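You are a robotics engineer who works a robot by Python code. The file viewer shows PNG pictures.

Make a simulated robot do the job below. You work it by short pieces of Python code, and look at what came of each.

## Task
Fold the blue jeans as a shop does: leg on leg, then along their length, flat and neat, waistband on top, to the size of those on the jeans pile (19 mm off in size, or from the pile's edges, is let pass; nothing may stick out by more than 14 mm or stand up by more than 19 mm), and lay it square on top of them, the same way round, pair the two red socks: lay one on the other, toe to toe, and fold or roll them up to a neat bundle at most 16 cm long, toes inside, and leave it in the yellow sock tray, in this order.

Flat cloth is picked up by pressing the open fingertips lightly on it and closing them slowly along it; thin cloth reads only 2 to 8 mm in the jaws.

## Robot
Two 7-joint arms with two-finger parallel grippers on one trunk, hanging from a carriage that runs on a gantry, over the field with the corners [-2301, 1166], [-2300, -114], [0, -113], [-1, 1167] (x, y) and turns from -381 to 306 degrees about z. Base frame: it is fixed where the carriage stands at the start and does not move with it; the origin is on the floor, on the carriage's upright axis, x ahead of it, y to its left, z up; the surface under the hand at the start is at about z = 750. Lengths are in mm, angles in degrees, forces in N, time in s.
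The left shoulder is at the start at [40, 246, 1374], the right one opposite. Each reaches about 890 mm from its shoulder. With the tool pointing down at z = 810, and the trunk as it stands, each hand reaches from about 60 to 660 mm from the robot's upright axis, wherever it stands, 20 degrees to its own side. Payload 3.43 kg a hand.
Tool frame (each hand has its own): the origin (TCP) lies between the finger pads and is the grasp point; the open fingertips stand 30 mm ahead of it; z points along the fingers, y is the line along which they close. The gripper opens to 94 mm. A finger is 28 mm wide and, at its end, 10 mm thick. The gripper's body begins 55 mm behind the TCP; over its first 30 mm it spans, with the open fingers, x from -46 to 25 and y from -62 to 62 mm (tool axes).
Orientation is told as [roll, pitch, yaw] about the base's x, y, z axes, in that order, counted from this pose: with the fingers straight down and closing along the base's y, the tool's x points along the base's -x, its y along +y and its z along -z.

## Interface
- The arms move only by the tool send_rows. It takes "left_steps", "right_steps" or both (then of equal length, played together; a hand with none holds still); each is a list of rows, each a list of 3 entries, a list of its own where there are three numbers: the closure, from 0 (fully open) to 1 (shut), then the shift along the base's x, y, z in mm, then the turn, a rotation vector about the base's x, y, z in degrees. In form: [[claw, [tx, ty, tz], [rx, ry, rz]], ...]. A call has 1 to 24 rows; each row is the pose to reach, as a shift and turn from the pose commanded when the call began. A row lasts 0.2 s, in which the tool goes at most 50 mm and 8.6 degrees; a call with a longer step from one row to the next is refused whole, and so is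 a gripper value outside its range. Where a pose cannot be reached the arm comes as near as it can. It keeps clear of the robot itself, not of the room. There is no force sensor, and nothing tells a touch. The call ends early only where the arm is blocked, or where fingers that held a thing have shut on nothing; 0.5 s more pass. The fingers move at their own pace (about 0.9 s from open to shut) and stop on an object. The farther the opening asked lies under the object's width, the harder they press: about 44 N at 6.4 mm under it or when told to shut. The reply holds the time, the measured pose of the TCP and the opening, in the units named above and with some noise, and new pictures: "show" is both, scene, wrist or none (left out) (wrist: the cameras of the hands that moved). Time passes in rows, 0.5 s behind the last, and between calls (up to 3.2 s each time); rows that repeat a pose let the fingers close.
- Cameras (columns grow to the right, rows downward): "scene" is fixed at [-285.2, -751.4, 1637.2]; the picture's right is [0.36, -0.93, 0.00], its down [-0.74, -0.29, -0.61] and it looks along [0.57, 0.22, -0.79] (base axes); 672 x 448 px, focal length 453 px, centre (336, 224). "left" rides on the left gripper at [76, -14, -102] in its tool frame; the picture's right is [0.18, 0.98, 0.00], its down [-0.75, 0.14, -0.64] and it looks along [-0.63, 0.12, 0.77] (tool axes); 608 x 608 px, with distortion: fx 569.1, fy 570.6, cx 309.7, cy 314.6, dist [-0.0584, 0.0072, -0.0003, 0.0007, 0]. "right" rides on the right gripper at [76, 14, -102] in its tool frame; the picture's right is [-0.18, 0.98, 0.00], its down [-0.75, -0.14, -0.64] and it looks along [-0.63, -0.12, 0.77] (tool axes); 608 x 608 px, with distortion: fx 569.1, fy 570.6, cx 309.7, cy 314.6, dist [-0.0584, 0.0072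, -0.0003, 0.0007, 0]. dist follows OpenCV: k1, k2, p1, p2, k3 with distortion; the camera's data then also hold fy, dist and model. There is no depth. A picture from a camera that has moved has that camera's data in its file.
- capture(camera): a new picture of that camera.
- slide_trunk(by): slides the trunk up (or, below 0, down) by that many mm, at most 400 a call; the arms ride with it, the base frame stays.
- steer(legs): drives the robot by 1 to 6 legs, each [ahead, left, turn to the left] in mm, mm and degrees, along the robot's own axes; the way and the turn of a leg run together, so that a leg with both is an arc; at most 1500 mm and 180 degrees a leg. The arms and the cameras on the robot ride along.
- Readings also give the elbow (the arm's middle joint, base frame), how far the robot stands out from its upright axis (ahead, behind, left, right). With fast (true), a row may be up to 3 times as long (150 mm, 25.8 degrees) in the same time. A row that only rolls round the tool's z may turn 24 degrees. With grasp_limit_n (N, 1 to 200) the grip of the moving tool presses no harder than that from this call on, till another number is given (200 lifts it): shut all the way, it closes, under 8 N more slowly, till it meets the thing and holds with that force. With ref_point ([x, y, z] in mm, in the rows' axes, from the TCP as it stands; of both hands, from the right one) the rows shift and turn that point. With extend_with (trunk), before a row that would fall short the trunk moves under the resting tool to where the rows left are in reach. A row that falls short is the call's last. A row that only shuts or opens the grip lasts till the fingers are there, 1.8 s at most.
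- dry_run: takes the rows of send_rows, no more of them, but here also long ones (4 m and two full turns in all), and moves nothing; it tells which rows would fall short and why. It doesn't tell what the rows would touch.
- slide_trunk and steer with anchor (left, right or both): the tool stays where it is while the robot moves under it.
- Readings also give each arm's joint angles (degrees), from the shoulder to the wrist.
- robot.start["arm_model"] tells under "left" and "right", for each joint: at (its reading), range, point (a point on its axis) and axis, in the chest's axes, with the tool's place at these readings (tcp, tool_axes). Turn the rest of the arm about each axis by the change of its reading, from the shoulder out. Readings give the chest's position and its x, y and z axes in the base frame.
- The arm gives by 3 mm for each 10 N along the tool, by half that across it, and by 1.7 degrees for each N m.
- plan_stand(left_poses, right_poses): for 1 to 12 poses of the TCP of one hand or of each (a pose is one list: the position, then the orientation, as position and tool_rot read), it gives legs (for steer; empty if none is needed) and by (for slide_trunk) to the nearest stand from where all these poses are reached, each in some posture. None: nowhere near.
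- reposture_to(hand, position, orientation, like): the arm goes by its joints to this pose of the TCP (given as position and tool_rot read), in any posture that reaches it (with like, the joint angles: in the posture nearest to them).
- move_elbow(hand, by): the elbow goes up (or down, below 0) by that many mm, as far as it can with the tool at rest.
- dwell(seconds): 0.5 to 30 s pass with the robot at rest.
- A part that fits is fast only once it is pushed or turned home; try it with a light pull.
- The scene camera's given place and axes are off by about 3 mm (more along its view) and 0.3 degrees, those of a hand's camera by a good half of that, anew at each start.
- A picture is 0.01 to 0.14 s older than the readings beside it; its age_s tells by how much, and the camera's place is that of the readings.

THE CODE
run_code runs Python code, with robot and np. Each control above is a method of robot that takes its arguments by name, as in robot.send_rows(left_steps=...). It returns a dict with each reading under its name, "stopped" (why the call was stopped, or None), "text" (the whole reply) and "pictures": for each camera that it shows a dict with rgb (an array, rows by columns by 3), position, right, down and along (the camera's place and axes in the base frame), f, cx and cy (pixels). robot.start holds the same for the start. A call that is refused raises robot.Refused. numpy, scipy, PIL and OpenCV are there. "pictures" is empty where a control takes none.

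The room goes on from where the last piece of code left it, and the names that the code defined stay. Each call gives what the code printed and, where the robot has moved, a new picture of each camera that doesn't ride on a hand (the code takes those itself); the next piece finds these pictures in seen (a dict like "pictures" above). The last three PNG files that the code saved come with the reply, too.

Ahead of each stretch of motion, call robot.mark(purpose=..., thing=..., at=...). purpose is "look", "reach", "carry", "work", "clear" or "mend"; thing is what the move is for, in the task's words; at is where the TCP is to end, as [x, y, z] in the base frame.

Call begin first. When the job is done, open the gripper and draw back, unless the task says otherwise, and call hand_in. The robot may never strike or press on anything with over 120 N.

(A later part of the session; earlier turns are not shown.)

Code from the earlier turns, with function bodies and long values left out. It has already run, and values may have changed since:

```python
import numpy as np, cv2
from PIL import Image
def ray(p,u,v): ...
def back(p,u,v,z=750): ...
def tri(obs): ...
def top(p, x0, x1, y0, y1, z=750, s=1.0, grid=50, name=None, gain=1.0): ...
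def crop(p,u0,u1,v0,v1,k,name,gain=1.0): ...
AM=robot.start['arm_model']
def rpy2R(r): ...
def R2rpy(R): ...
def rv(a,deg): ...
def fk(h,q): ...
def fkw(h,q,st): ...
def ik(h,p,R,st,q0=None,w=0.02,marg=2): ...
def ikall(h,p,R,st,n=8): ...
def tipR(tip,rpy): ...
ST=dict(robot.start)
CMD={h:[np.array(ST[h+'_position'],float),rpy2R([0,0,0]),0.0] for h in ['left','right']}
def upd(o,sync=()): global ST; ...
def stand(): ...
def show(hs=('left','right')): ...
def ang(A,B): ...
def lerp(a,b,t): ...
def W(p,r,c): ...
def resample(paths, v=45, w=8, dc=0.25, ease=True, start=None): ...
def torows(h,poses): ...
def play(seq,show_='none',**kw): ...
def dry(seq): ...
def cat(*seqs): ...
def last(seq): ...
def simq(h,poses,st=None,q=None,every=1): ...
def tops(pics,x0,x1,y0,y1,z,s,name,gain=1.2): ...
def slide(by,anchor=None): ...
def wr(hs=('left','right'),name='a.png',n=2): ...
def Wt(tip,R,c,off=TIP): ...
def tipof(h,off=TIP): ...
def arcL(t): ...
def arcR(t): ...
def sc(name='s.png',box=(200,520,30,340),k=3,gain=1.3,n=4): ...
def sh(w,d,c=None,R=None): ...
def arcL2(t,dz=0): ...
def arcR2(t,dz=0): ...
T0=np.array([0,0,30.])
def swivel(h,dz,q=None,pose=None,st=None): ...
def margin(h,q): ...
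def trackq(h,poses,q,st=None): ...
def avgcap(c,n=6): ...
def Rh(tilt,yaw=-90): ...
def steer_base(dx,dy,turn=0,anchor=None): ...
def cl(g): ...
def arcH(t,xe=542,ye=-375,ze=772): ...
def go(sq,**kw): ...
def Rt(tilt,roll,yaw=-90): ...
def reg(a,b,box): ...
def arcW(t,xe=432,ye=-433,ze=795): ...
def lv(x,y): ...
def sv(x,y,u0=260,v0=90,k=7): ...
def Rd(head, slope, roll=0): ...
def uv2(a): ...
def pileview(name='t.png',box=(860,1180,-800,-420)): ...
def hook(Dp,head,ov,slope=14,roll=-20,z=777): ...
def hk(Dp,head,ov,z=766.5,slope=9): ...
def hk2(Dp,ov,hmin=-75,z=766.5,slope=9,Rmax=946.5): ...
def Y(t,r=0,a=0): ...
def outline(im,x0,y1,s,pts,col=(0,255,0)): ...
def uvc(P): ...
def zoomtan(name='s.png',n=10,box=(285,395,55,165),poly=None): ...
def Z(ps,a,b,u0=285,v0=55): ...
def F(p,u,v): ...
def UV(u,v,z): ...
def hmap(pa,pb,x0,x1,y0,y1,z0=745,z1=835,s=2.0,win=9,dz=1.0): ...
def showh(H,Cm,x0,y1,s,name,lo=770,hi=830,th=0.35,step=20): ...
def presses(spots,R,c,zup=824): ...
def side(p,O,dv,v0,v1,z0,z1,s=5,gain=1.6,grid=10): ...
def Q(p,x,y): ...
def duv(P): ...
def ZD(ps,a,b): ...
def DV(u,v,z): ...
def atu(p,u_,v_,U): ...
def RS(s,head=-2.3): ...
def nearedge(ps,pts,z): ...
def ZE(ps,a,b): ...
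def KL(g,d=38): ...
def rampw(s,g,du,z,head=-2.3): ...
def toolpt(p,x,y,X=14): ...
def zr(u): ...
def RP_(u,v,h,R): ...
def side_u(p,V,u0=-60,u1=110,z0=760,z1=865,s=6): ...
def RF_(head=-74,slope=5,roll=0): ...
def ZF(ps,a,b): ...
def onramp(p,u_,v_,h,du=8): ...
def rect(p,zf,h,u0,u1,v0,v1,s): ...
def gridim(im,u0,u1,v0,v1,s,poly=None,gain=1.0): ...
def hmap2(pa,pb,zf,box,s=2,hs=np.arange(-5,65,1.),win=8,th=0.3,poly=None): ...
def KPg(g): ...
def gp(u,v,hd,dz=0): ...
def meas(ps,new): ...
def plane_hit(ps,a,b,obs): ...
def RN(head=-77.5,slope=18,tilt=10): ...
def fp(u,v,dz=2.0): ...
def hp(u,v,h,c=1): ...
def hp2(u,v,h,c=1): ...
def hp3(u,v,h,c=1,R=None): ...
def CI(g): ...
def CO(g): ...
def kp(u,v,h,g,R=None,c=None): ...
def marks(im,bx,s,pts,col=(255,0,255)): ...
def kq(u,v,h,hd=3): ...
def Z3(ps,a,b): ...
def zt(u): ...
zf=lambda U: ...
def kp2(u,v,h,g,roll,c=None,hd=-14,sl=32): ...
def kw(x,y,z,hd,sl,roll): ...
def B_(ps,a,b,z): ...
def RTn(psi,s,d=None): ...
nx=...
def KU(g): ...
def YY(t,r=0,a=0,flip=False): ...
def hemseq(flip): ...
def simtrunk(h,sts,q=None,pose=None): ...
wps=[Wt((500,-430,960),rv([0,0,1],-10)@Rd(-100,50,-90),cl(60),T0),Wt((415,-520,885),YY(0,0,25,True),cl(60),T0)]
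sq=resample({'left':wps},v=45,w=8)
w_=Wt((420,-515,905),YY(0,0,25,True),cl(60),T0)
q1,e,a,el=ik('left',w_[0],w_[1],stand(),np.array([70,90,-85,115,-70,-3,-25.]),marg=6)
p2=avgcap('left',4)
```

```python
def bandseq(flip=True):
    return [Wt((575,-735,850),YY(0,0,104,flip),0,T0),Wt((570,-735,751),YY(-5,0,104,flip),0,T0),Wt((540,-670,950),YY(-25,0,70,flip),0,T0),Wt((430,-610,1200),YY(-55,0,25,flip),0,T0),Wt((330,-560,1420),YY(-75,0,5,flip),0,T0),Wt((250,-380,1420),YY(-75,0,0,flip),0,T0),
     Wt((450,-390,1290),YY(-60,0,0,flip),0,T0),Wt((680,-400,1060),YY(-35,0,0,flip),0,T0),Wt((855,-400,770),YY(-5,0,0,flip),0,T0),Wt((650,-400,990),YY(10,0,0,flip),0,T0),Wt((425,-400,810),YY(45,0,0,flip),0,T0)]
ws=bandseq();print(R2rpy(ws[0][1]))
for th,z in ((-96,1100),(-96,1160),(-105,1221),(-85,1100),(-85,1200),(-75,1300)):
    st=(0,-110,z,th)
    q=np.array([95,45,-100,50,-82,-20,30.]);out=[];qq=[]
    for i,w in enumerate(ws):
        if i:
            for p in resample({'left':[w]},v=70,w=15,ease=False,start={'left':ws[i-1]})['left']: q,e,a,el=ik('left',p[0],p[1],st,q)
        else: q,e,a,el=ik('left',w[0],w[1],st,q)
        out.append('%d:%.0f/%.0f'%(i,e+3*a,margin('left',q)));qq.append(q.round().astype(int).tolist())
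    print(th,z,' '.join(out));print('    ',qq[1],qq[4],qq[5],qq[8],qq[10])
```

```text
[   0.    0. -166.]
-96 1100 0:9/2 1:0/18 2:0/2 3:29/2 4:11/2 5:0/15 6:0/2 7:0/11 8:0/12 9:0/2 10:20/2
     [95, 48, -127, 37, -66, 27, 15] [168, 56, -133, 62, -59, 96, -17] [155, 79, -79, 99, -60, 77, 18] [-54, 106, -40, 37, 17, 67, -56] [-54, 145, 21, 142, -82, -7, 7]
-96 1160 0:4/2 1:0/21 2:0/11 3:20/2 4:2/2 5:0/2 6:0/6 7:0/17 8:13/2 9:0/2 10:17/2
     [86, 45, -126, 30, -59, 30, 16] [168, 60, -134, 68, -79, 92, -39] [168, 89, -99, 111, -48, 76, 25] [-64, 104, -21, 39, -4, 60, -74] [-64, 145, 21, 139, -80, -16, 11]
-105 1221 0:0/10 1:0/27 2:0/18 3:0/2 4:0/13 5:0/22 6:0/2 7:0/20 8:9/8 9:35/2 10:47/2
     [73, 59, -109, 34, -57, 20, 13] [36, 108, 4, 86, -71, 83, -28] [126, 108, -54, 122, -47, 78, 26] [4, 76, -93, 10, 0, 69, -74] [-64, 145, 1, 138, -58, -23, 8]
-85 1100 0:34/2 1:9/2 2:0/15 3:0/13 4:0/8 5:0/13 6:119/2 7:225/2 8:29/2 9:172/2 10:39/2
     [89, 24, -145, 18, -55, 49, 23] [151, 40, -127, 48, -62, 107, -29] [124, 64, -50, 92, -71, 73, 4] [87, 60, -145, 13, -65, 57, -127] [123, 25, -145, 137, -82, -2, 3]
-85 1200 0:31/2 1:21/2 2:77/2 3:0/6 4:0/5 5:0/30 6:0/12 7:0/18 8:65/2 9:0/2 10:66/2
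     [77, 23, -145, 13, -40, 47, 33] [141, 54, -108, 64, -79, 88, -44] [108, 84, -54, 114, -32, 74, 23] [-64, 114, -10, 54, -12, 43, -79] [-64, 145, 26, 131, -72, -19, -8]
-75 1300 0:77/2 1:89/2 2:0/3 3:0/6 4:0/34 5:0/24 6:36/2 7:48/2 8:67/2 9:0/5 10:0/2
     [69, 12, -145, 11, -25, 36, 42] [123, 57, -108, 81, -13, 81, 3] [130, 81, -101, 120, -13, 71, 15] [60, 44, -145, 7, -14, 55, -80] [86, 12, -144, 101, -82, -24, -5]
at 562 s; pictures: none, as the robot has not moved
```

```python
st=(0,-110,1150,-96.1)
r=simtrunk('left',[stand(),st]);print(r)
w_=Wt((560,-735,880),YY(0,0,104,True),0,T0)
for st in (stand(),st):
  q1,e,a,el=ik('left',w_[0],w_[1],st,np.array([95,48,-110,45,-70,10,15.]),marg=6);print(q1.round(),e,a,el.round())
  q0=np.array(ST['left_joint angles']) if st[2]>1200 else r[2]
  for f in np.linspace(0,1,7):
    p,R,pts=fkw('left',q0*(1-f)+q1*f,st);print('  ',p.round(),R[:,2].round(2),pts[3].round())
sq=resample({'left':[w_]},v=45,w=8);dry(sq);simq('left',sq['left'],every=3)
```

```text
(np.float64(0.0), 20, array([-31., 127.,  10., 113., -53.,  19., -16.]), array([ 491., -338., 1314.]))
[  92.   38. -141.   23.  -68.   46.   13.] 0.07386337771022133 0.02988364730664968 [ 403. -474. 1208.]
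   [ 392. -570.  901.] [ 0.01 -0.   -1.  ] [ 488. -369. 1352.]
   [ 569. -535.  902.] [-0.02 -0.03 -1.  ] [ 548. -280. 1323.]
   [ 630. -463.  826.] [-0.18 -0.01 -0.98] [ 575. -235. 1246.]
   [ 598. -437.  732.] [-0.36  0.05 -0.93] [ 566. -253. 1161.]
   [ 547. -480.  688.] [-0.42  0.14 -0.9 ] [ 528. -322. 1114.]
   [ 536. -588.  733.] [-0.29  0.17 -0.94] [ 470. -410. 1129.]
   [ 560. -735.  910.] [ 0. -0. -1.] [ 403. -474. 1208.]
[ 100.   38. -141.   22.  -78.   44.    6.] 1.259112037569452 0.5346615042423412 [ 402. -474. 1173.]
   [ 389. -571.  901.] [-0.01 -0.01 -1.  ] [ 492. -337. 1313.]
   [ 545. -543.  886.] [-0.11 -0.05 -0.99] [ 550. -258. 1264.]
   [ 597. -491.  800.] [-0.29 -0.04 -0.96] [ 575. -230. 1178.]
   [ 567. -480.  708.] [-0.45  0.03 -0.89] [ 565. -263. 1097.]
   [ 526. -523.  672.] [-0.48  0.13 -0.87] [ 526. -338. 1062.]
   [ 526. -617.  726.] [-0.31  0.16 -0.94] [ 468. -421. 1089.]
   [ 559. -734.  910.] [ 0.   -0.01 -1.  ] [ 402. -474. 1173.]
dry 11 left hand would fall short: row 10, 11 (row 10: joint 1 at its end (1 is at the shoulder); short by 5.0 mm and 1.0 degrees; another posture of the arm reaches the last pose; with extend_with the robot looks for a place from which the rows are in reach)
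left 0 [ 400. -578.  900.] 0.0 0.0 [-44. 127.  12. 108. -46.  14. -13.] [ 489. -370. 1349.]
left 3 [ 451. -628.  904.] 0.0 0.0 [-51. 127.  16.  93. -48.  21.   1.] [ 485. -385. 1332.]
left 6 [ 501. -677.  906.] 0.0 0.0 [-60. 130.  21.  74. -50.  30.  16.] [ 469. -412. 1308.]
left 9 [ 552. -727.  910.] 6.9 1.6 [-64. 144.  -8.  61. -11.  48.  62.] [ 414. -454. 1312.]
left 10 [ 560. -735.  910.] 12.2 2.8 [-64. 144.  -8.  60. -10.  47.  66.] [ 416. -453. 1312.]
at 562 s; pictures: scene
```

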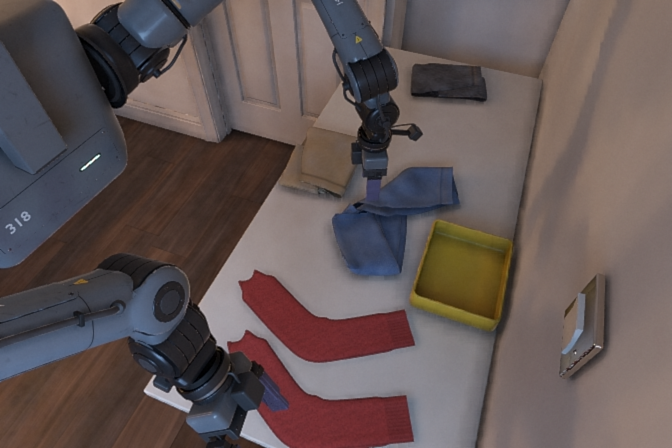

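```python
robot.mark(purpose='reach',thing='blue jeans: waistband',at=[570,-735,781])
w_=Wt((565,-728,875),YY(0,0,104,True),cl(60),T0)
q1,e,a,el=ik('left',w_[0],w_[1],stand(),np.array([85,45,-115,35,-65,20,15.]),marg=8);print(q1.round(),e,a,el.round())
assert q1[0]>40 and q1[1]<90
try:
    o=robot.reposture_to(hand='left',position=w_[0].tolist(),orientation=[float(x) for x in R2rpy(w_[1])],like=q1.round(1).tolist());upd(o,['left']);print(o['stopped']);show(['left'])
    p1=avgcap('left',4);Image.fromarray(p1['rgb'][::-1,::-1]).resize((1216,1216),Image.BICUBIC).save('a.png')
except robot.Refused as ex: print('refused',ex)
```

```text
[  93.   40. -138.   25.  -69.   42.   12.] 0.020923631209170648 0.008693359129180888 [ 413. -469. 1210.]
None
t 568.2 stopped None stand [ 3.0000e-01 -1.0990e+02  1.2209e+03 -9.6100e+01]
  left [565.7, -728.1, 905.0] [0.2, 0.0, -165.9] gap 60.5 err [0. 0. 0.] q [92.5, 40.3, -137.1, 25.1, -68.6, 41.2, 12.3] el [414.0, -469.0, 1210.0]
at 568 s; pictures: scene, a.png
```

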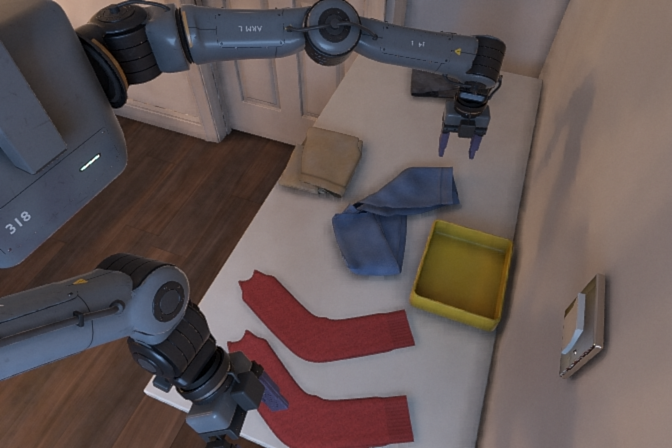

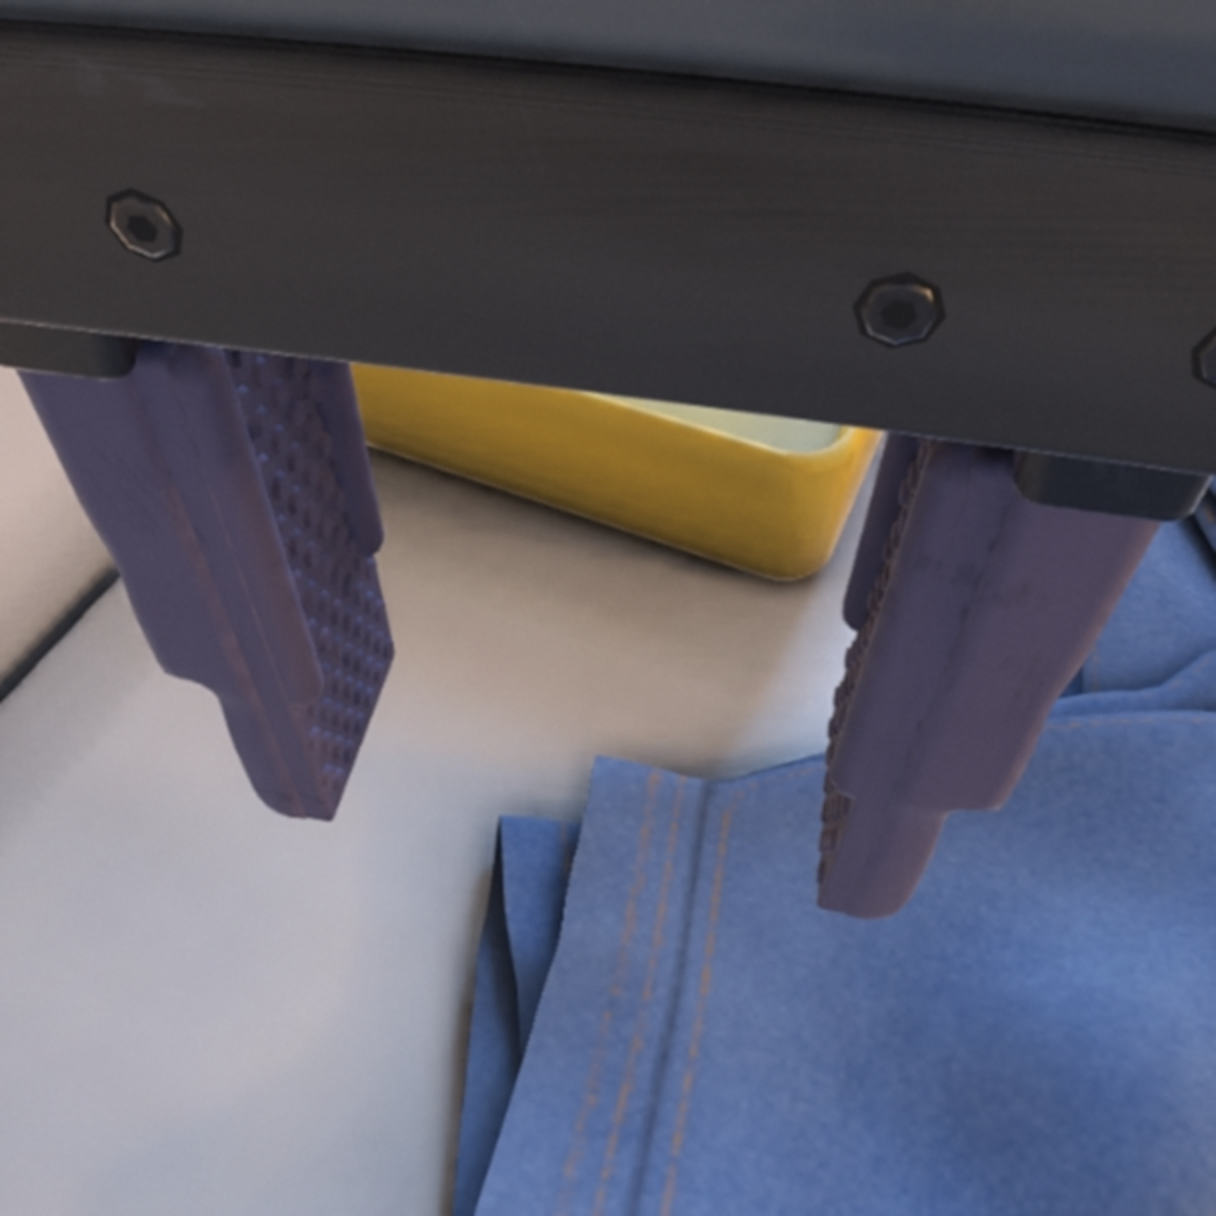

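```python
ps=avgcap('scene',10);crop(ps,410,480,155,220,16,'s.png',1.7)
def S8(p,a,b,u0=320,v0=155,k=8): return (p,u0+a/k-.5,v0+b/k-.5)
for nm,a,b in (('top corner',(1062,390),(597,757)),('low corner',(1117,386),(500,817))):
    X,e=tri([S8(ps,*a),F(p1,b[0]/2,b[1]/2)]);print(nm,X.round(1),np.round(e,1))
tops([p1,ps],480,680,-810,-660,756,4,'t.png',1.4)
```

```text
top corner [ 503.3 -758.4  766.9] [1.3 1.3]
low corner [ 522.3 -775.2  755.1] [0.5 0.5]
at 568 s; pictures: s.png, t.png
```

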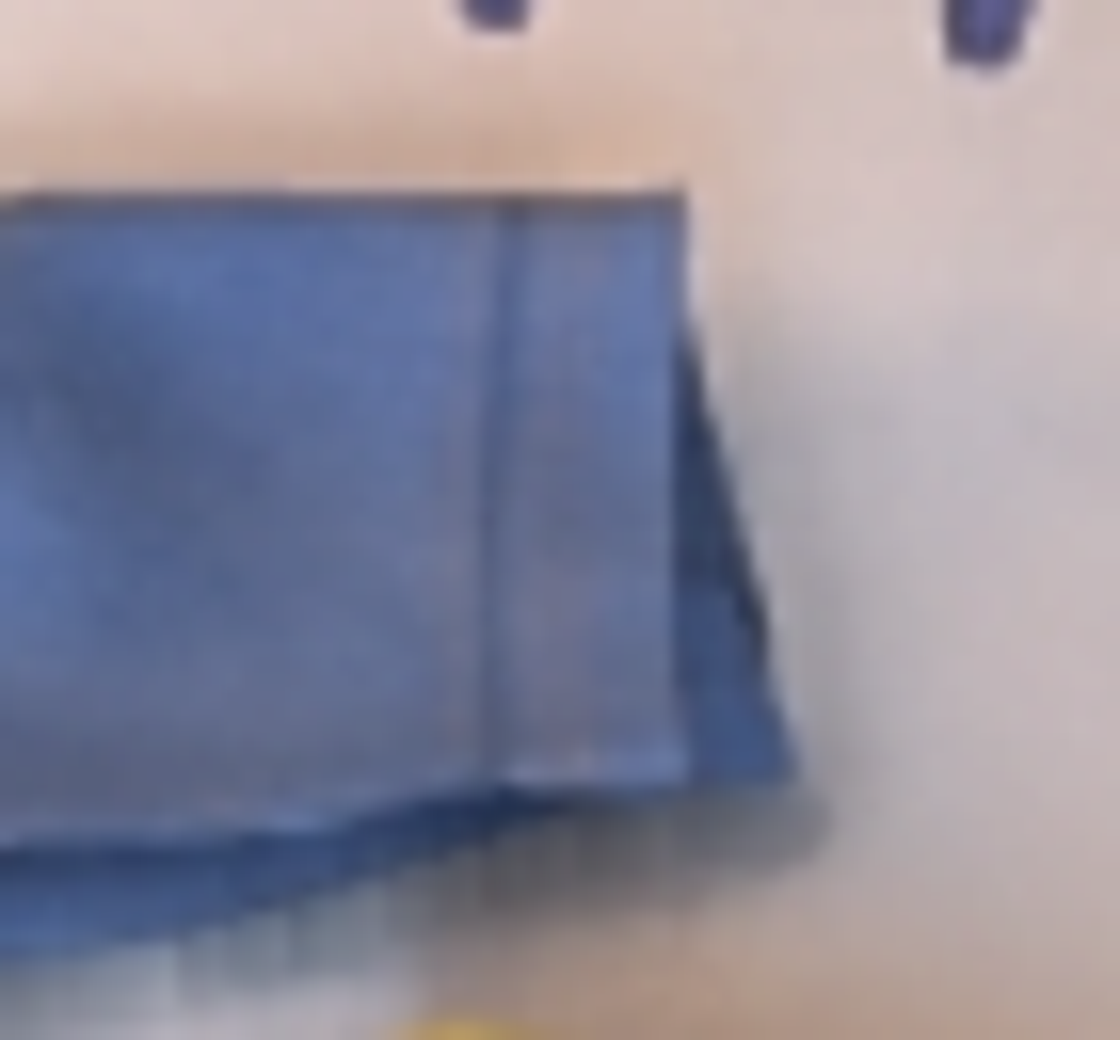

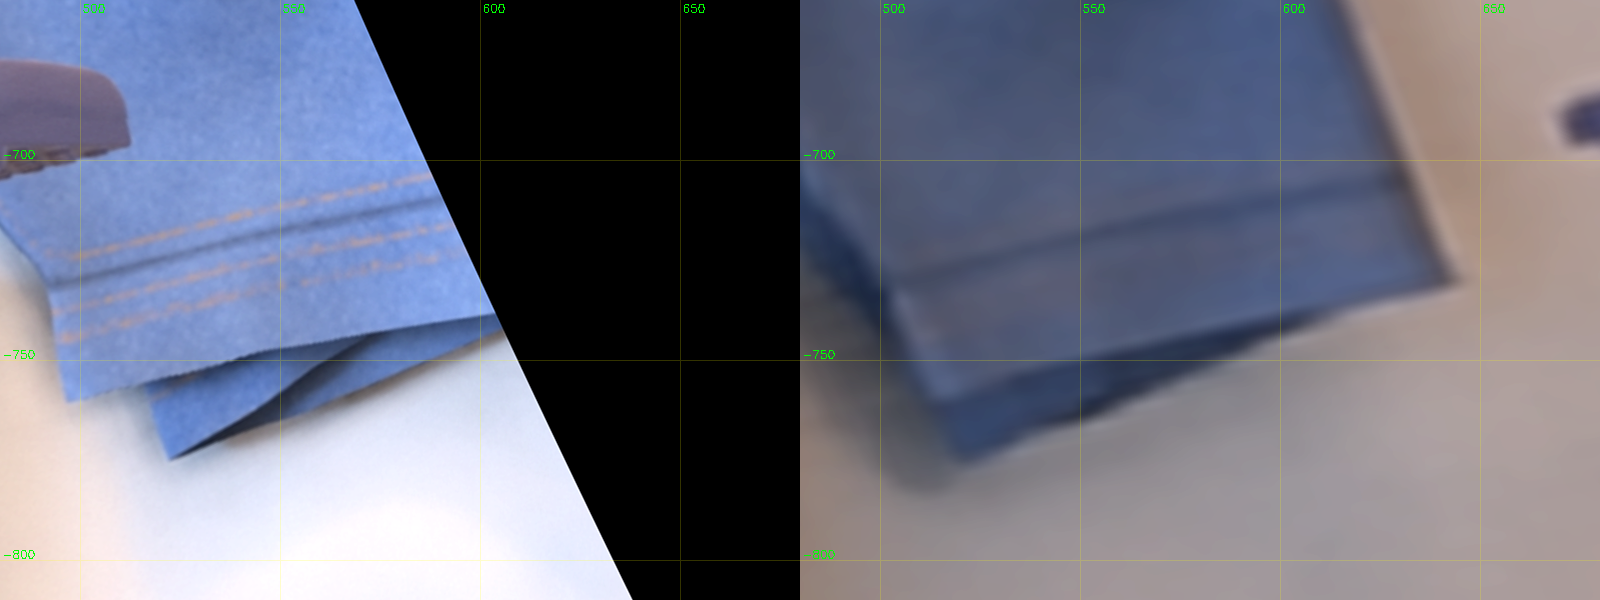

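```python
nB=np.array([np.cos(np.radians(-74)),np.sin(np.radians(-74)),0]);PB=np.array([566.6,-750.7,0])
def bp(s,z,t,g,c=None): return Wt(PB+nB*s+[0,0,z],YY(t,0,106-180,False),cl(g) if c is None else c,T0)
print(R2rpy(bp(0,0,0,50)[1]),bp(0,0,-10,50)[1][:,2],nB)
slide(-80,'right');show()
sq=resample({'left':[bp(-14,778,-3,58)]},v=12)
go(sq);show(['left'])
p2=avgcap('left',4);Image.fromarray(p2['rgb'][::-1,::-1]).resize((1000,1000),Image.BICUBIC).save('a.png')
nx=resample({'left':[bp(-14,752,-3,58),bp(-36,753,-11,14)]},v=8);dry(nx)
```

```text
[   0.    0. -164.] [-0.04786392  0.16692134 -0.98480775] [ 0.27563736 -0.9612617   0.        ]
None None
t 570.0 stopped None stand [   0.  -110.1 1140.8  -96.1]
  left [564.8, -728.1, 825.7] [0.2, 0.0, -165.9] gap 60.5 err [0. 0. 0.] q [92.5, 40.4, -136.4, 24.9, -69.2, 40.8, 11.8] el [414.0, -469.0, 1130.0]
  right [-179.8, -600.7, 990.6] [-19.2, -29.4, -68.2] gap 93.9 err [0. 0. 0.] q [131.4, 22.5, -123.2, 121.1, -64.5, -9.1, 160.8] el [-381.0, -365.0, 1342.0]
dry 3 left hand would fall short: row 2, 3 (row 2: joint 3 at its end (1 is at the shoulder); short by 7.0 mm and 1.0 degrees; another posture of the arm reaches the last pose; with extend_with the robot looks for a place from which the rows are in reach)
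Traceback (most recent call last):
  File "code251", line 6, in <module>
    go(sq);show(['left'])
    ~~^^^^
  File "code33", line 4, in go
    if 'every row' not in o['text']: raise SystemExit('not in reach')
                                     ^^^^^^^^^^^^^^^^^^^^^^^^^^^^^^^^
SystemExit: not in reach
at 570 s; pictures: scene
```

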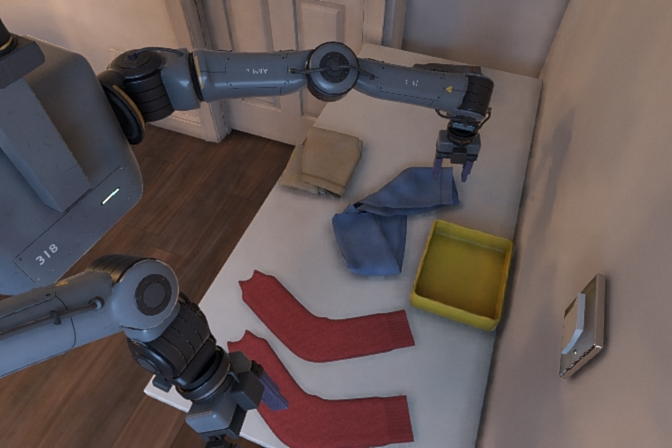

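```python
steer_base(0,0,-10,anchor='both');show()
CMD['left'][2]=cl(60)
sq=resample({'left':[bp(-14,778,-3,58)]},v=12)
go(sq);show(['left'])
p2=avgcap('left',4);Image.fromarray(p2['rgb'][::-1,::-1]).resize((1000,1000),Image.BICUBIC).save('a.png')
nx=resample({'left':[bp(-14,752,-3,58),bp(-36,753,-11,14)]},v=8);dry(nx)
```

```text
steer None None
t 572.1 stopped None stand [   0.  -110.1 1140.9 -106.1]
  left [565.1, -728.2, 825.7] [-0.1, 0.1, -166.0] gap 60.5 err [0. 0. 0.] q [99.2, 64.1, -125.8, 42.9, -73.6, 22.6, 10.8] el [460.0, -463.0, 1150.0]
  right [-179.8, -600.9, 989.6] [-19.3, -29.2, -68.3] gap 93.9 err [0. 0. 0.] q [128.0, 12.2, -119.3, 112.0, -60.9, -7.2, 154.6] el [-367.0, -332.0, 1336.0]
dry 3 every row is in reach
t 573.4 stopped None stand [-2.0000e-01 -1.1010e+02  1.1409e+03 -1.0610e+02]
  left [562.6, -738.4, 808.1] [-2.9, -0.2, -164.1] gap 57.4 err [-0.6  0.4  0.1] q [90.7, 53.8, -131.6, 26.3, -72.8, 37.0, 9.0] el [414.0, -499.0, 1123.0]
dry 7 left hand would fall short: row 7 (row 7: joint 3 at its end (1 is at the shoulder); short by 4.0 mm and 3.0 degrees; another posture of the arm reaches the last pose; with extend_with the robot looks for a place from which the rows are in reach)
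at 573 s; pictures: scene, a.png
```

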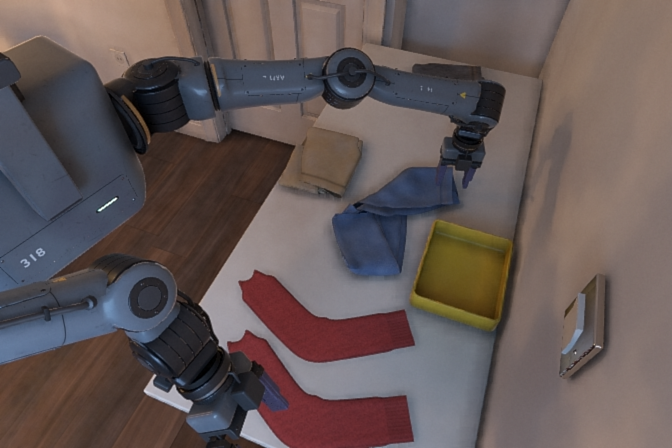

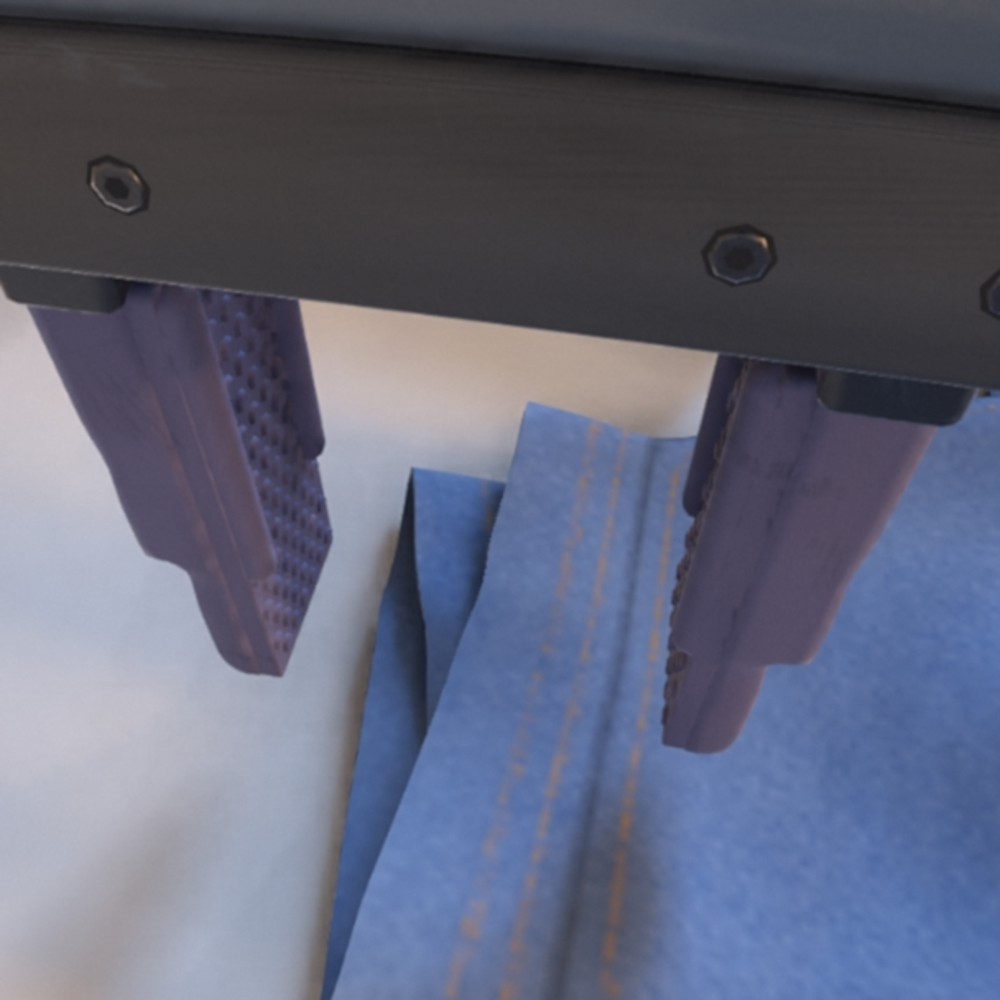

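```python
s1=resample({'left':[bp(-14,760,-3,58),bp(-14,751.6,-3,58)]},v=[10,5])
ws=[bp(-43+g/2,z,t,g) for g,t,z in [(46,-4,751.8),(36,-5,752),(26,-6,752.3),(18,-7,752.4),(13,-7,752.5)]]
ws.append([ws[-1][0],ws[-1][1],1.0])
s2=resample({'left':ws},dc=0.07,ease=False,start=last(s1));s2=cat(s2,{'left':[s2['left'][-1]]})
o=dry(cat(s1,s2))
if 'every row' in o['text']:
    go(s1);print(tipof('left',T0))
    go(s2,grasp_limit_n=14);show(['left']);print(tipof('left',T0))
    p2=avgcap('left',3);Image.fromarray(p2['rgb'][::-1,::-1]).resize((1000,1000),Image.BICUBIC).save('a.png')
```

```text
dry 15 every row is in reach
dry 5 every row is in reach
[ 562.95230019 -737.46930563  754.24408239]
dry 10 every row is in reach
t 579.3 stopped None stand [ 7.0000e-01 -1.1100e+02  1.1407e+03 -1.0610e+02]
  left [558.6, -721.2, 786.6] [-6.7, 0.1, -164.0] gap 11.5 err [ 1.1 -2.1  4.3] q [87.9, 53.1, -133.5, 26.8, -72.9, 39.9, 9.9] el [412.0, -500.0, 1111.0]
[ 557.68522338 -717.82113291  756.80492589]
at 579 s; pictures: scene, a.png
```

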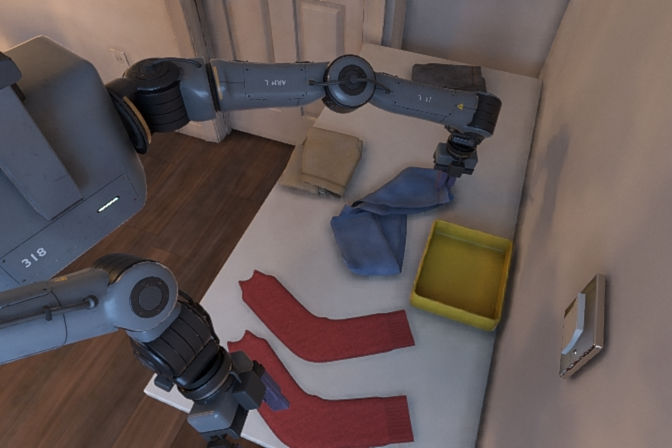

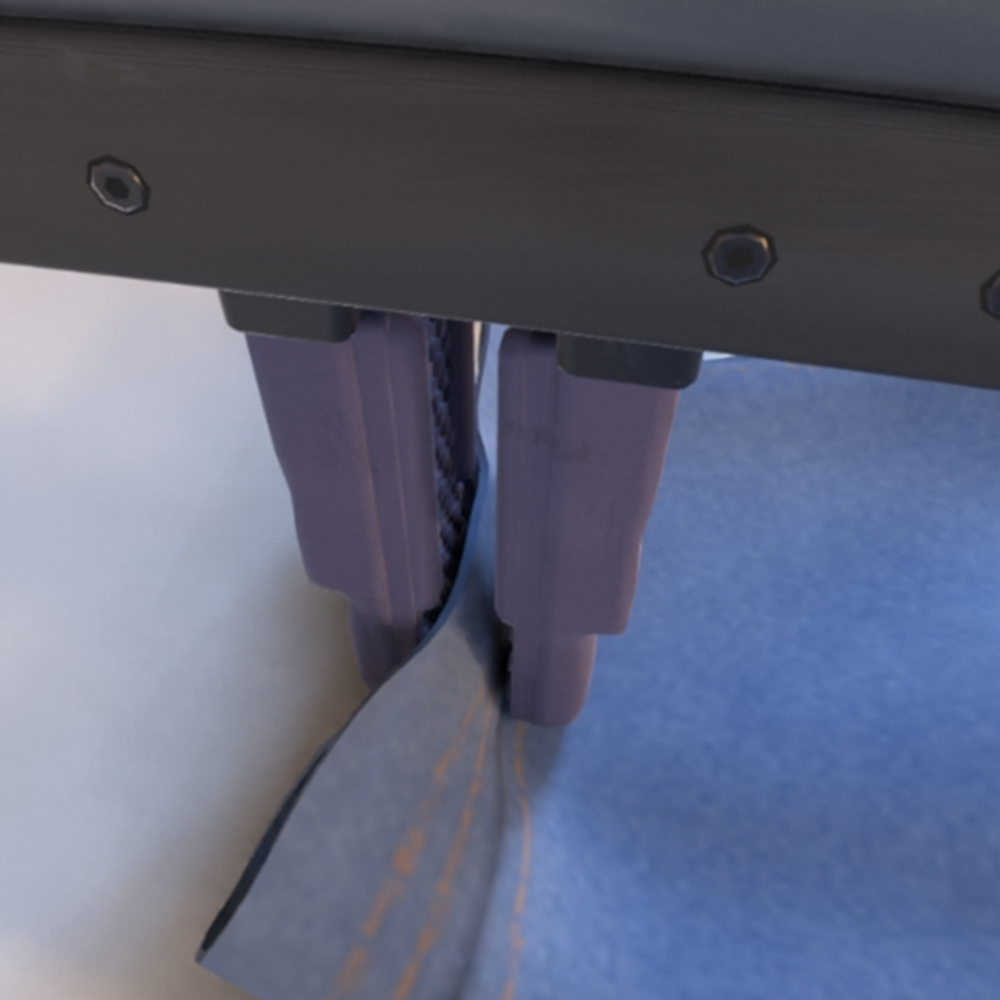

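```python
robot.mark(purpose='carry',thing='blue jeans (onto the tan piece)',at=[300,-385,1420])
wps=[Wt((555,-712,790),YY(5,0,106,True),1,T0),Wt((545,-690,860),YY(0,0,95,True),1,T0),Wt((520,-645,960),YY(-12,0,70,True),1,T0)]
sq=resample({'left':wps},v=[14,25,30],w=7)
simq('left',sq['left'],every=3);go(sq);show(['left'])
p2=avgcap('left',3);Image.fromarray(p2['rgb'][::-1,::-1]).resize((900,900),Image.BICUBIC).save('a.png')
ps=sc('s.png',box=(300,500,70,290),k=5,gain=1.5,n=6)
```

```text
left 0 [ 557. -718.  789.] 0.0 0.0 [  90.   55. -131.   30.  -74.   36.   10.] [ 422. -495. 1119.]
left 3 [ 553. -709.  836.] 0.0 0.0 [ 103.   66. -127.   48.  -78.   22.   11.] [ 468. -456. 1159.]
left 6 [ 542. -683.  904.] 1.7 0.1 [ 136.   77. -145.   70.  -82.   13.    7.] [ 515. -390. 1192.]
left 7 [ 536. -670.  929.] 23.2 1.2 [ 141.   79. -145.   72.  -82.   11.    1.] [ 523. -377. 1187.]
left 8 [ 531. -658.  953.] 45.0 1.9 [ 144.   81. -145.   74.  -82.   10.   -4.] [ 527. -370. 1184.]
left 9 [ 525. -645.  977.] 66.3 2.5 [ 147.   81. -145.   74.  -82.   11.  -10.] [ 529. -366. 1184.]
left 10 [ 522. -639.  989.] 76.7 2.8 [ 149.   82. -145.   75.  -82.   11.  -13.] [ 530. -364. 1185.]
dry 11 left hand would fall short: row 8, 9, 10, 11 (row 8: joint 3, 5 at its end (1 is at the shoulder); short by 17.0 mm and 4.0 degrees; another posture of the arm reaches the last pose; with extend_with the robot looks for a place from which the rows are in reach)
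Traceback (most recent call last):
  File "code254", line 4, in <module>
    simq('left',sq['left'],every=3);go(sq);show(['left'])
                                    ~~^^^^
  File "code33", line 4, in go
    if 'every row' not in o['text']: raise SystemExit('not in reach')
                                     ^^^^^^^^^^^^^^^^^^^^^^^^^^^^^^^^
SystemExit: not in reach
at 579 s; pictures: scene
```

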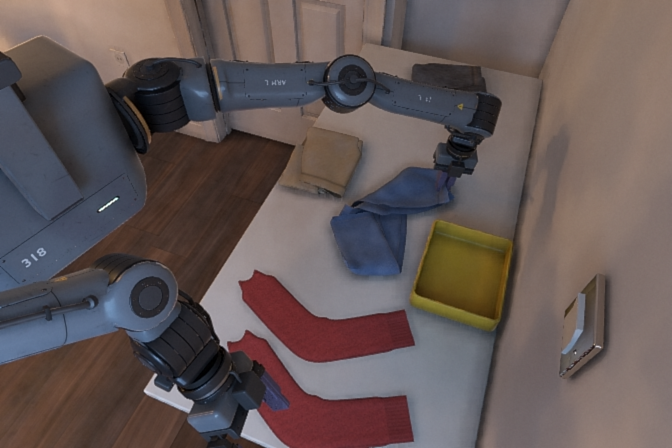

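```python
print(robot.start['text'][:1500])
def bestq(h,w,st,seeds):
    # posture with the largest joint margin
    rg=np.array(AM[h]['range']);best=(-99,None,None)
    for q0 in seeds:
        for mg in (25,15,8,3):
            q,e,a,el=ik(h,w[0],w[1],st,np.array(q0,float),marg=mg)
            if e+3*a<1 and (q[1]<92):
                m=margin(h,q)
                if m>best[0]: best=(m,q.round(),el.round())
                break
    return best
seeds=[[100,50,-100,80,-60,20,0],[130,60,-80,100,-50,70,0]]
for th,z in ((-75,1400),(-85,1400),(-65,1400),(-75,1500)):
    st=(0,-110,z,th);print(th,z)
    for p in ((340,-600,1420),(260,-385,1420),(450,-390,1260),(620,-395,1100),(760,-400,950)):
        print('  ',p,[(t,round(bestq('left',Wt(p,YY(t,0,0,True),1,T0),st,seeds)[0])) for t in (-70,-45,-20,10)])
```

```text
clock: 0.0
left_position: [461.2, -43.9, 1005.7]
left_tool_rot: [-0.1, 0.0, -0.1]
left_finger_gap: 93.9
left_joint angles: [24.6, -9.2, -41.7, 88.5, 23.9, -114.7, 19.6]
left_elbow: [199.0, 172.0, 1083.0]
right_position: [369.2, -492.3, 1096.1]
right_tool_rot: [0.0, 0.0, -0.1]
right_finger_gap: 93.9
right_joint angles: [-21.6, 110.9, 3.3, 113.0, -64.6, 10.4, 120.1]
right_elbow: [114.0, -562.0, 1477.0]
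trunk travel left (down, up): [-607.0, 174.0]
robot x, y, heading: [-1.3, 1.7, -0.1]
stands out: [510.0, 90.0, 310.0, 640.0]
chest position: [-0.0, -0.0, 1374.0]
chest axes: [[1.0, 0.0, 0.0], [0.0, 1.0, 0.0], [0.0, 0.0, 1.0]]
-75 1400
   (340, -600, 1420) [(-70, 28), (-45, 8), (-20, 3), (10, -99)]
   (260, -385, 1420) [(-70, 21), (-45, 15), (-20, 8), (10, 3)]
   (450, -390, 1260) [(-70, -99), (-45, 3), (-20, -99), (10, 3)]
   (620, -395, 1100) [(-70, -99), (-45, -99), (-20, 8), (10, 3)]
   (760, -400, 950) [(-70, -99), (-45, -99), (-20, -99), (10, 25)]
-85 1400
   (340, -600, 1420) [(-70, 26), (-45, 8), (-20, 3), (10, -99)]
   (260, -385, 1420) [(-70, -99), (-45, 8), (-20, -99), (10, -99)]
   (450, -390, 1260) [(-70, -99), (-45, -99), (-20, -99), (10, -99)]
   (620, -395, 1100) [(-70, -99), (-45, -99), (-20, -99), (10, -99)]
   (760, -400, 950) [(-70, -99), (-45, -99), (-20, 3), (10, 25)]
-65 1400
   (340, -600, 1420) [(-70, 22), (-45, 12), (-20, -99), (10, -99)]
   (260, -385, 1420) [(-70, 29), (-45, 25), (-20, 15), (10, 3)]
   (450, -390, 1260) [(-70, 3), (-45, 8), (-20, 8), (10, 8)]
   (620, -395, 1100) [(-70, -99), (-45, -99), (-20, 8), (10, 8)]
   (760, -400, 950) [(-70, -99), (-45, -99), (-20, -99), (10, 25)]
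-75 1500
   (340, -600, 1420) [(-70, 32), (-45, 17), (-20, 15), (10, 9)]
   (260, -385, 1420) [(-70, 18), (-45, 16), (-20, 8), (10, 8)]
   (450, -390, 1260) [(-70, 8), (-45, 8), (-20, 8), (10, 3)]
   (620, -395, 1100) [(-70, -99), (-45, -99), (-20, 15), (10, 16)]
   (760, -400, 950) [(-70, -99), (-45, -99), (-20, -99), (10, 25)]
at 579 s; pictures: none, as the robot has not moved
```

```python
slide(90,'right');CMD['left'][2]=1.0;show(['left'])
wps=[Wt((535,-665,875),YY(0,0,95,True),1,T0),Wt((505,-615,915),YY(-8,0,65,True),1,T0)]
sq=resample({'left':wps,'right':[W((-180,-601,990),(-10,-15,-45),0),W((-180,-601,990),(0,0,-15),0)]},v=22,w=7)
simq('left',sq['left'],every=3);go(sq);show()
p2=avgcap('left',3);Image.fromarray(p2['rgb'][::-1,::-1]).resize((900,900),Image.BICUBIC).save('a.png')
ps=sc('s.png',box=(300,500,70,290),k=5,gain=1.5,n=6)
```

```text
None None
t 581.3 stopped None stand [-2.0000e-01 -1.1000e+02  1.2314e+03 -1.0610e+02]
  left [557.1, -719.3, 872.3] [-7.2, 0.0, -164.0] gap 6.2 err [0. 0. 0.] q [87.2, 52.3, -135.5, 26.0, -71.8, 42.4, 10.7] el [408.0, -502.0, 1198.0]
left 0 [ 555. -713.  876.] 0.0 0.0 [  92.   58. -131.   36.  -72.   34.   12.] [ 432. -486. 1216.]
left 3 [ 541. -679.  897.] 0.0 0.0 [ 105.   75. -127.   65.  -73.   13.   13.] [ 503. -412. 1243.]
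left 6 [ 525. -647.  919.] 0.0 0.0 [ 113.   88. -123.   81.  -78.    3.    4.] [ 537. -352. 1232.]
left 9 [ 509. -616.  941.] 0.0 0.0 [ 114.   97. -115.   93.  -82.   -2.  -10.] [ 554. -302. 1213.]
left 10 [ 507. -611.  945.] 0.0 0.0 [ 111.   99. -111.   95.  -82.   -1.  -13.] [ 556. -295. 1213.]
dry 11 every row is in reach
t 584.8 stopped None stand [-1.0000e-01 -1.1010e+02  1.2307e+03 -1.0610e+02]
  left [506.9, -611.2, 944.5] [8.2, 0.1, 154.8] gap 6.2 err [ 0.1  0.  -0.2] q [104.3, 98.4, -105.6, 95.0, -80.7, -0.6, -12.5] el [556.0, -294.0, 1218.0]
  right [-178.7, -601.7, 990.3] [0.1, 0.1, -14.9] gap 93.9 err [ 1.3 -0.7  0.3] q [118.8, 3.8, -129.4, 87.7, -53.9, 30.2, 82.3] el [-331.0, -376.0, 1377.0]
at 585 s; pictures: scene, a.png, s.png
```

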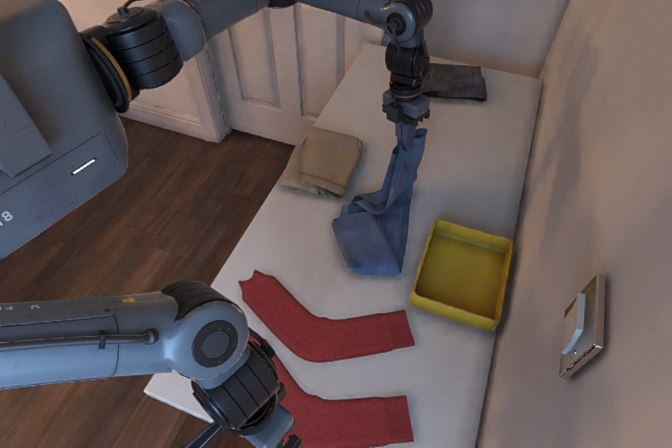

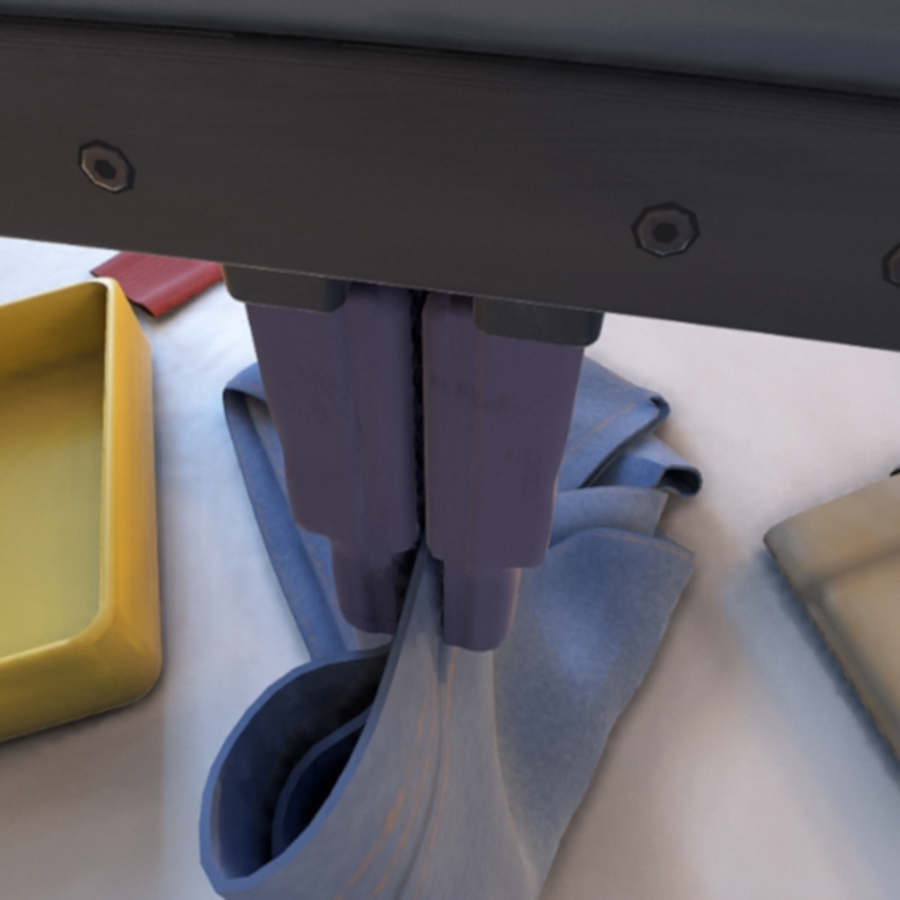

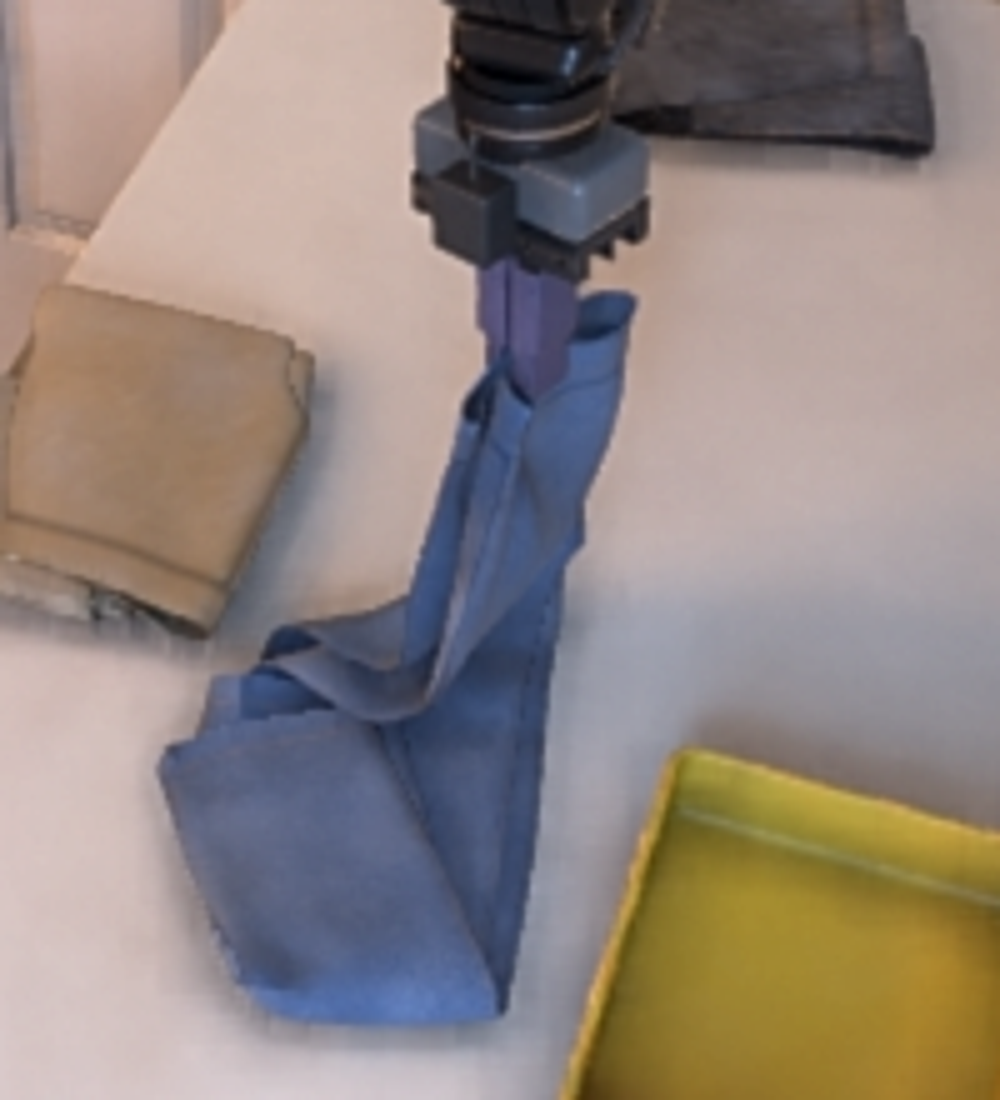

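```python
A=stand();C=(0,-110,1500,-70)
print('right rise first',simtrunk('right',[A,(0,-110,1500,A[3]),C]));print('right turn first',simtrunk('right',[A,(0,-110,A[2],-70),C]))
c1=sh(CMD['left'],(0,0,270))
r=simtrunk('left',[(0,-110,1500,A[3]),C],None,c1);print(r)
wps=[Wt((440,-605,1290),YY(-20,0,25,True),1,T0),Wt((380,-590,1420),YY(-35,0,0,True),1,T0),Wt((290,-480,1425),YY(-35,0,0,True),1,T0),Wt((265,-400,1420),YY(-30,0,0,True),1,T0),
     Wt((450,-400,1260),YY(-20,0,0,True),1,T0),Wt((620,-400,1100),YY(-10,0,0,True),1,T0),Wt((760,-400,950),YY(8,0,0,True),1,T0)]
sq=resample({'left':wps},v=40,start={'left':c1});simq('left',sq['left'],C,r[2],every=2);
```

```text
right rise first (np.float64(0.0), 2, array([  93.,   45., -145.,  100.,  -37.,   -6.,   86.]), array([-342., -548., 1486.]))
right turn first (np.float64(0.0), 2, array([  92.,   45., -145.,  100.,  -37.,   -6.,   86.]), array([-343., -548., 1485.]))
(np.float64(0.0), 5, array([  96.,   32., -108.,   59.,  -72.,   14.,  -17.]), array([ 495., -293., 1522.]))
left 0 [ 501. -610. 1224.] 0.0 0.0 [  97.   33. -108.   61.  -72.   15.  -19.] [ 499. -289. 1526.]
left 2 [ 480. -606. 1263.] 0.0 0.0 [ 101.   36. -107.   66.  -73.   20.  -31.] [ 508. -275. 1545.]
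left 4 [ 458. -602. 1302.] 0.0 0.0 [ 104.   37. -107.   68.  -74.   27.  -44.] [ 509. -268. 1564.]
left 6 [ 433. -597. 1357.] 0.0 0.0 [ 109.   34. -108.   65.  -79.   39.  -59.] [ 499. -272. 1589.]
left 8 [ 405. -592. 1425.] 0.0 0.0 [ 118.   26. -121.   57.  -82.   63.  -76.] [ 462. -288. 1635.]
left 10 [ 362. -547. 1447.] 0.0 0.0 [ 121.   37. -111.   77.  -79.   57.  -65.] [ 500. -241. 1638.]
left 12 [ 313. -487. 1449.] 0.0 0.0 [ 119.   48. -100.   99.  -74.   50.  -46.] [ 536. -193. 1619.]
left 14 [ 285. -414. 1447.] 0.0 0.0 [121.  56. -95. 118. -73.  46. -34.] [ 555. -149. 1610.]
left 16 [ 327. -400. 1405.] 0.0 0.0 [ 120.   60. -100.  120.  -76.   42.  -42.] [ 566. -127. 1594.]
left 18 [ 386. -400. 1353.] 0.0 0.0 [ 118.   64. -106.  115.  -79.   35.  -54.] [ 573. -115. 1575.]
left 20 [ 445. -400. 1302.] 0.0 0.0 [ 115.   66. -111.  109.  -80.   29.  -66.] [ 577. -109. 1560.]
left 22 [ 501. -400. 1249.] 0.0 0.0 [ 111.   66. -116.  100.  -77.   24.  -76.] [ 579. -111. 1546.]
left 24 [ 558. -400. 1195.] 0.0 0.0 [ 106.   64. -121.   90.  -72.   21.  -85.] [ 578. -123. 1532.]
left 26 [ 614. -400. 1140.] 0.0 0.0 [ 100.   60. -124.   78.  -66.   21.  -92.] [ 575. -146. 1514.]
left 28 [ 666. -400. 1083.] 0.0 0.0 [  92.   55. -127.   66.  -58.   19.  -96.] [ 567. -173. 1488.]
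left 30 [ 717. -400. 1024.] 0.0 0.0 [  82.   48. -130.   50.  -48.   20.  -98.] [ 549. -206. 1445.]
left 32 [ 756. -400.  980.] 0.0 0.0 [  71.   39. -134.   29.  -40.   27.  -97.] [ 516. -236. 1388.]
at 585 s; pictures: none, as the robot has not moved
```

```python
slide(269,'right');CMD['left'][2]=1.0;show(['left'])
pa=sc('a.png',box=(280,520,0,300),k=4,gain=1.5,n=3)
steer_base(0,0,36,anchor='both');show()
wps=[Wt((450,-610,1290),YY(-20,0,25,True),1,T0),Wt((390,-605,1420),YY(-35,0,0,True),1,T0)]
sq=resample({'left':wps},v=30,w=7);go(sq);show(['left'])
ps=sc('s.png',box=(240,520,0,300),k=4,gain=1.5,n=3)
```

```text
None None
t 589.5 stopped None stand [-2.0000e-01 -1.1000e+02  1.4984e+03 -1.0610e+02]
  left [507.0, -611.2, 1213.8] [8.2, 0.1, 154.8] gap 6.2 err [0. 0. 0.] q [106.5, 98.5, -107.2, 95.0, -81.4, -0.8, -12.6] el [556.0, -294.0, 1484.0]
steer None None
t 596.6 stopped None stand [-1.0000e-01 -1.1000e+02  1.5005e+03 -6.9400e+01]
  left [512.5, -605.7, 1213.8] [8.1, 0.1, 155.7] gap 6.2 err [0. 0. 0.] q [97.4, 32.3, -111.8, 59.9, -69.5, 16.4, -14.7] el [497.0, -288.0, 1528.0]
  right [-173.6, -604.3, 990.0] [0.0, 0.0, -14.4] gap 93.9 err [0. 0. 0.] q [93.4, 43.2, -146.9, 99.7, -35.6, -5.4, 87.4] el [-331.0, -554.0, 1490.0]
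dry 12 every row is in reach
t 599.8 stopped None stand [-1.0000e-01 -1.0990e+02  1.5007e+03 -6.9400e+01]
  left [407.5, -604.5, 1445.4] [34.8, 0.1, 90.1] gap 6.2 err [0.3 0.5 0.8] q [123.0, 18.4, -138.9, 52.7, -68.0, 81.0, -73.8] el [427.0, -300.0, 1659.0]
at 602 s; pictures: scene, a.png, s.png
```

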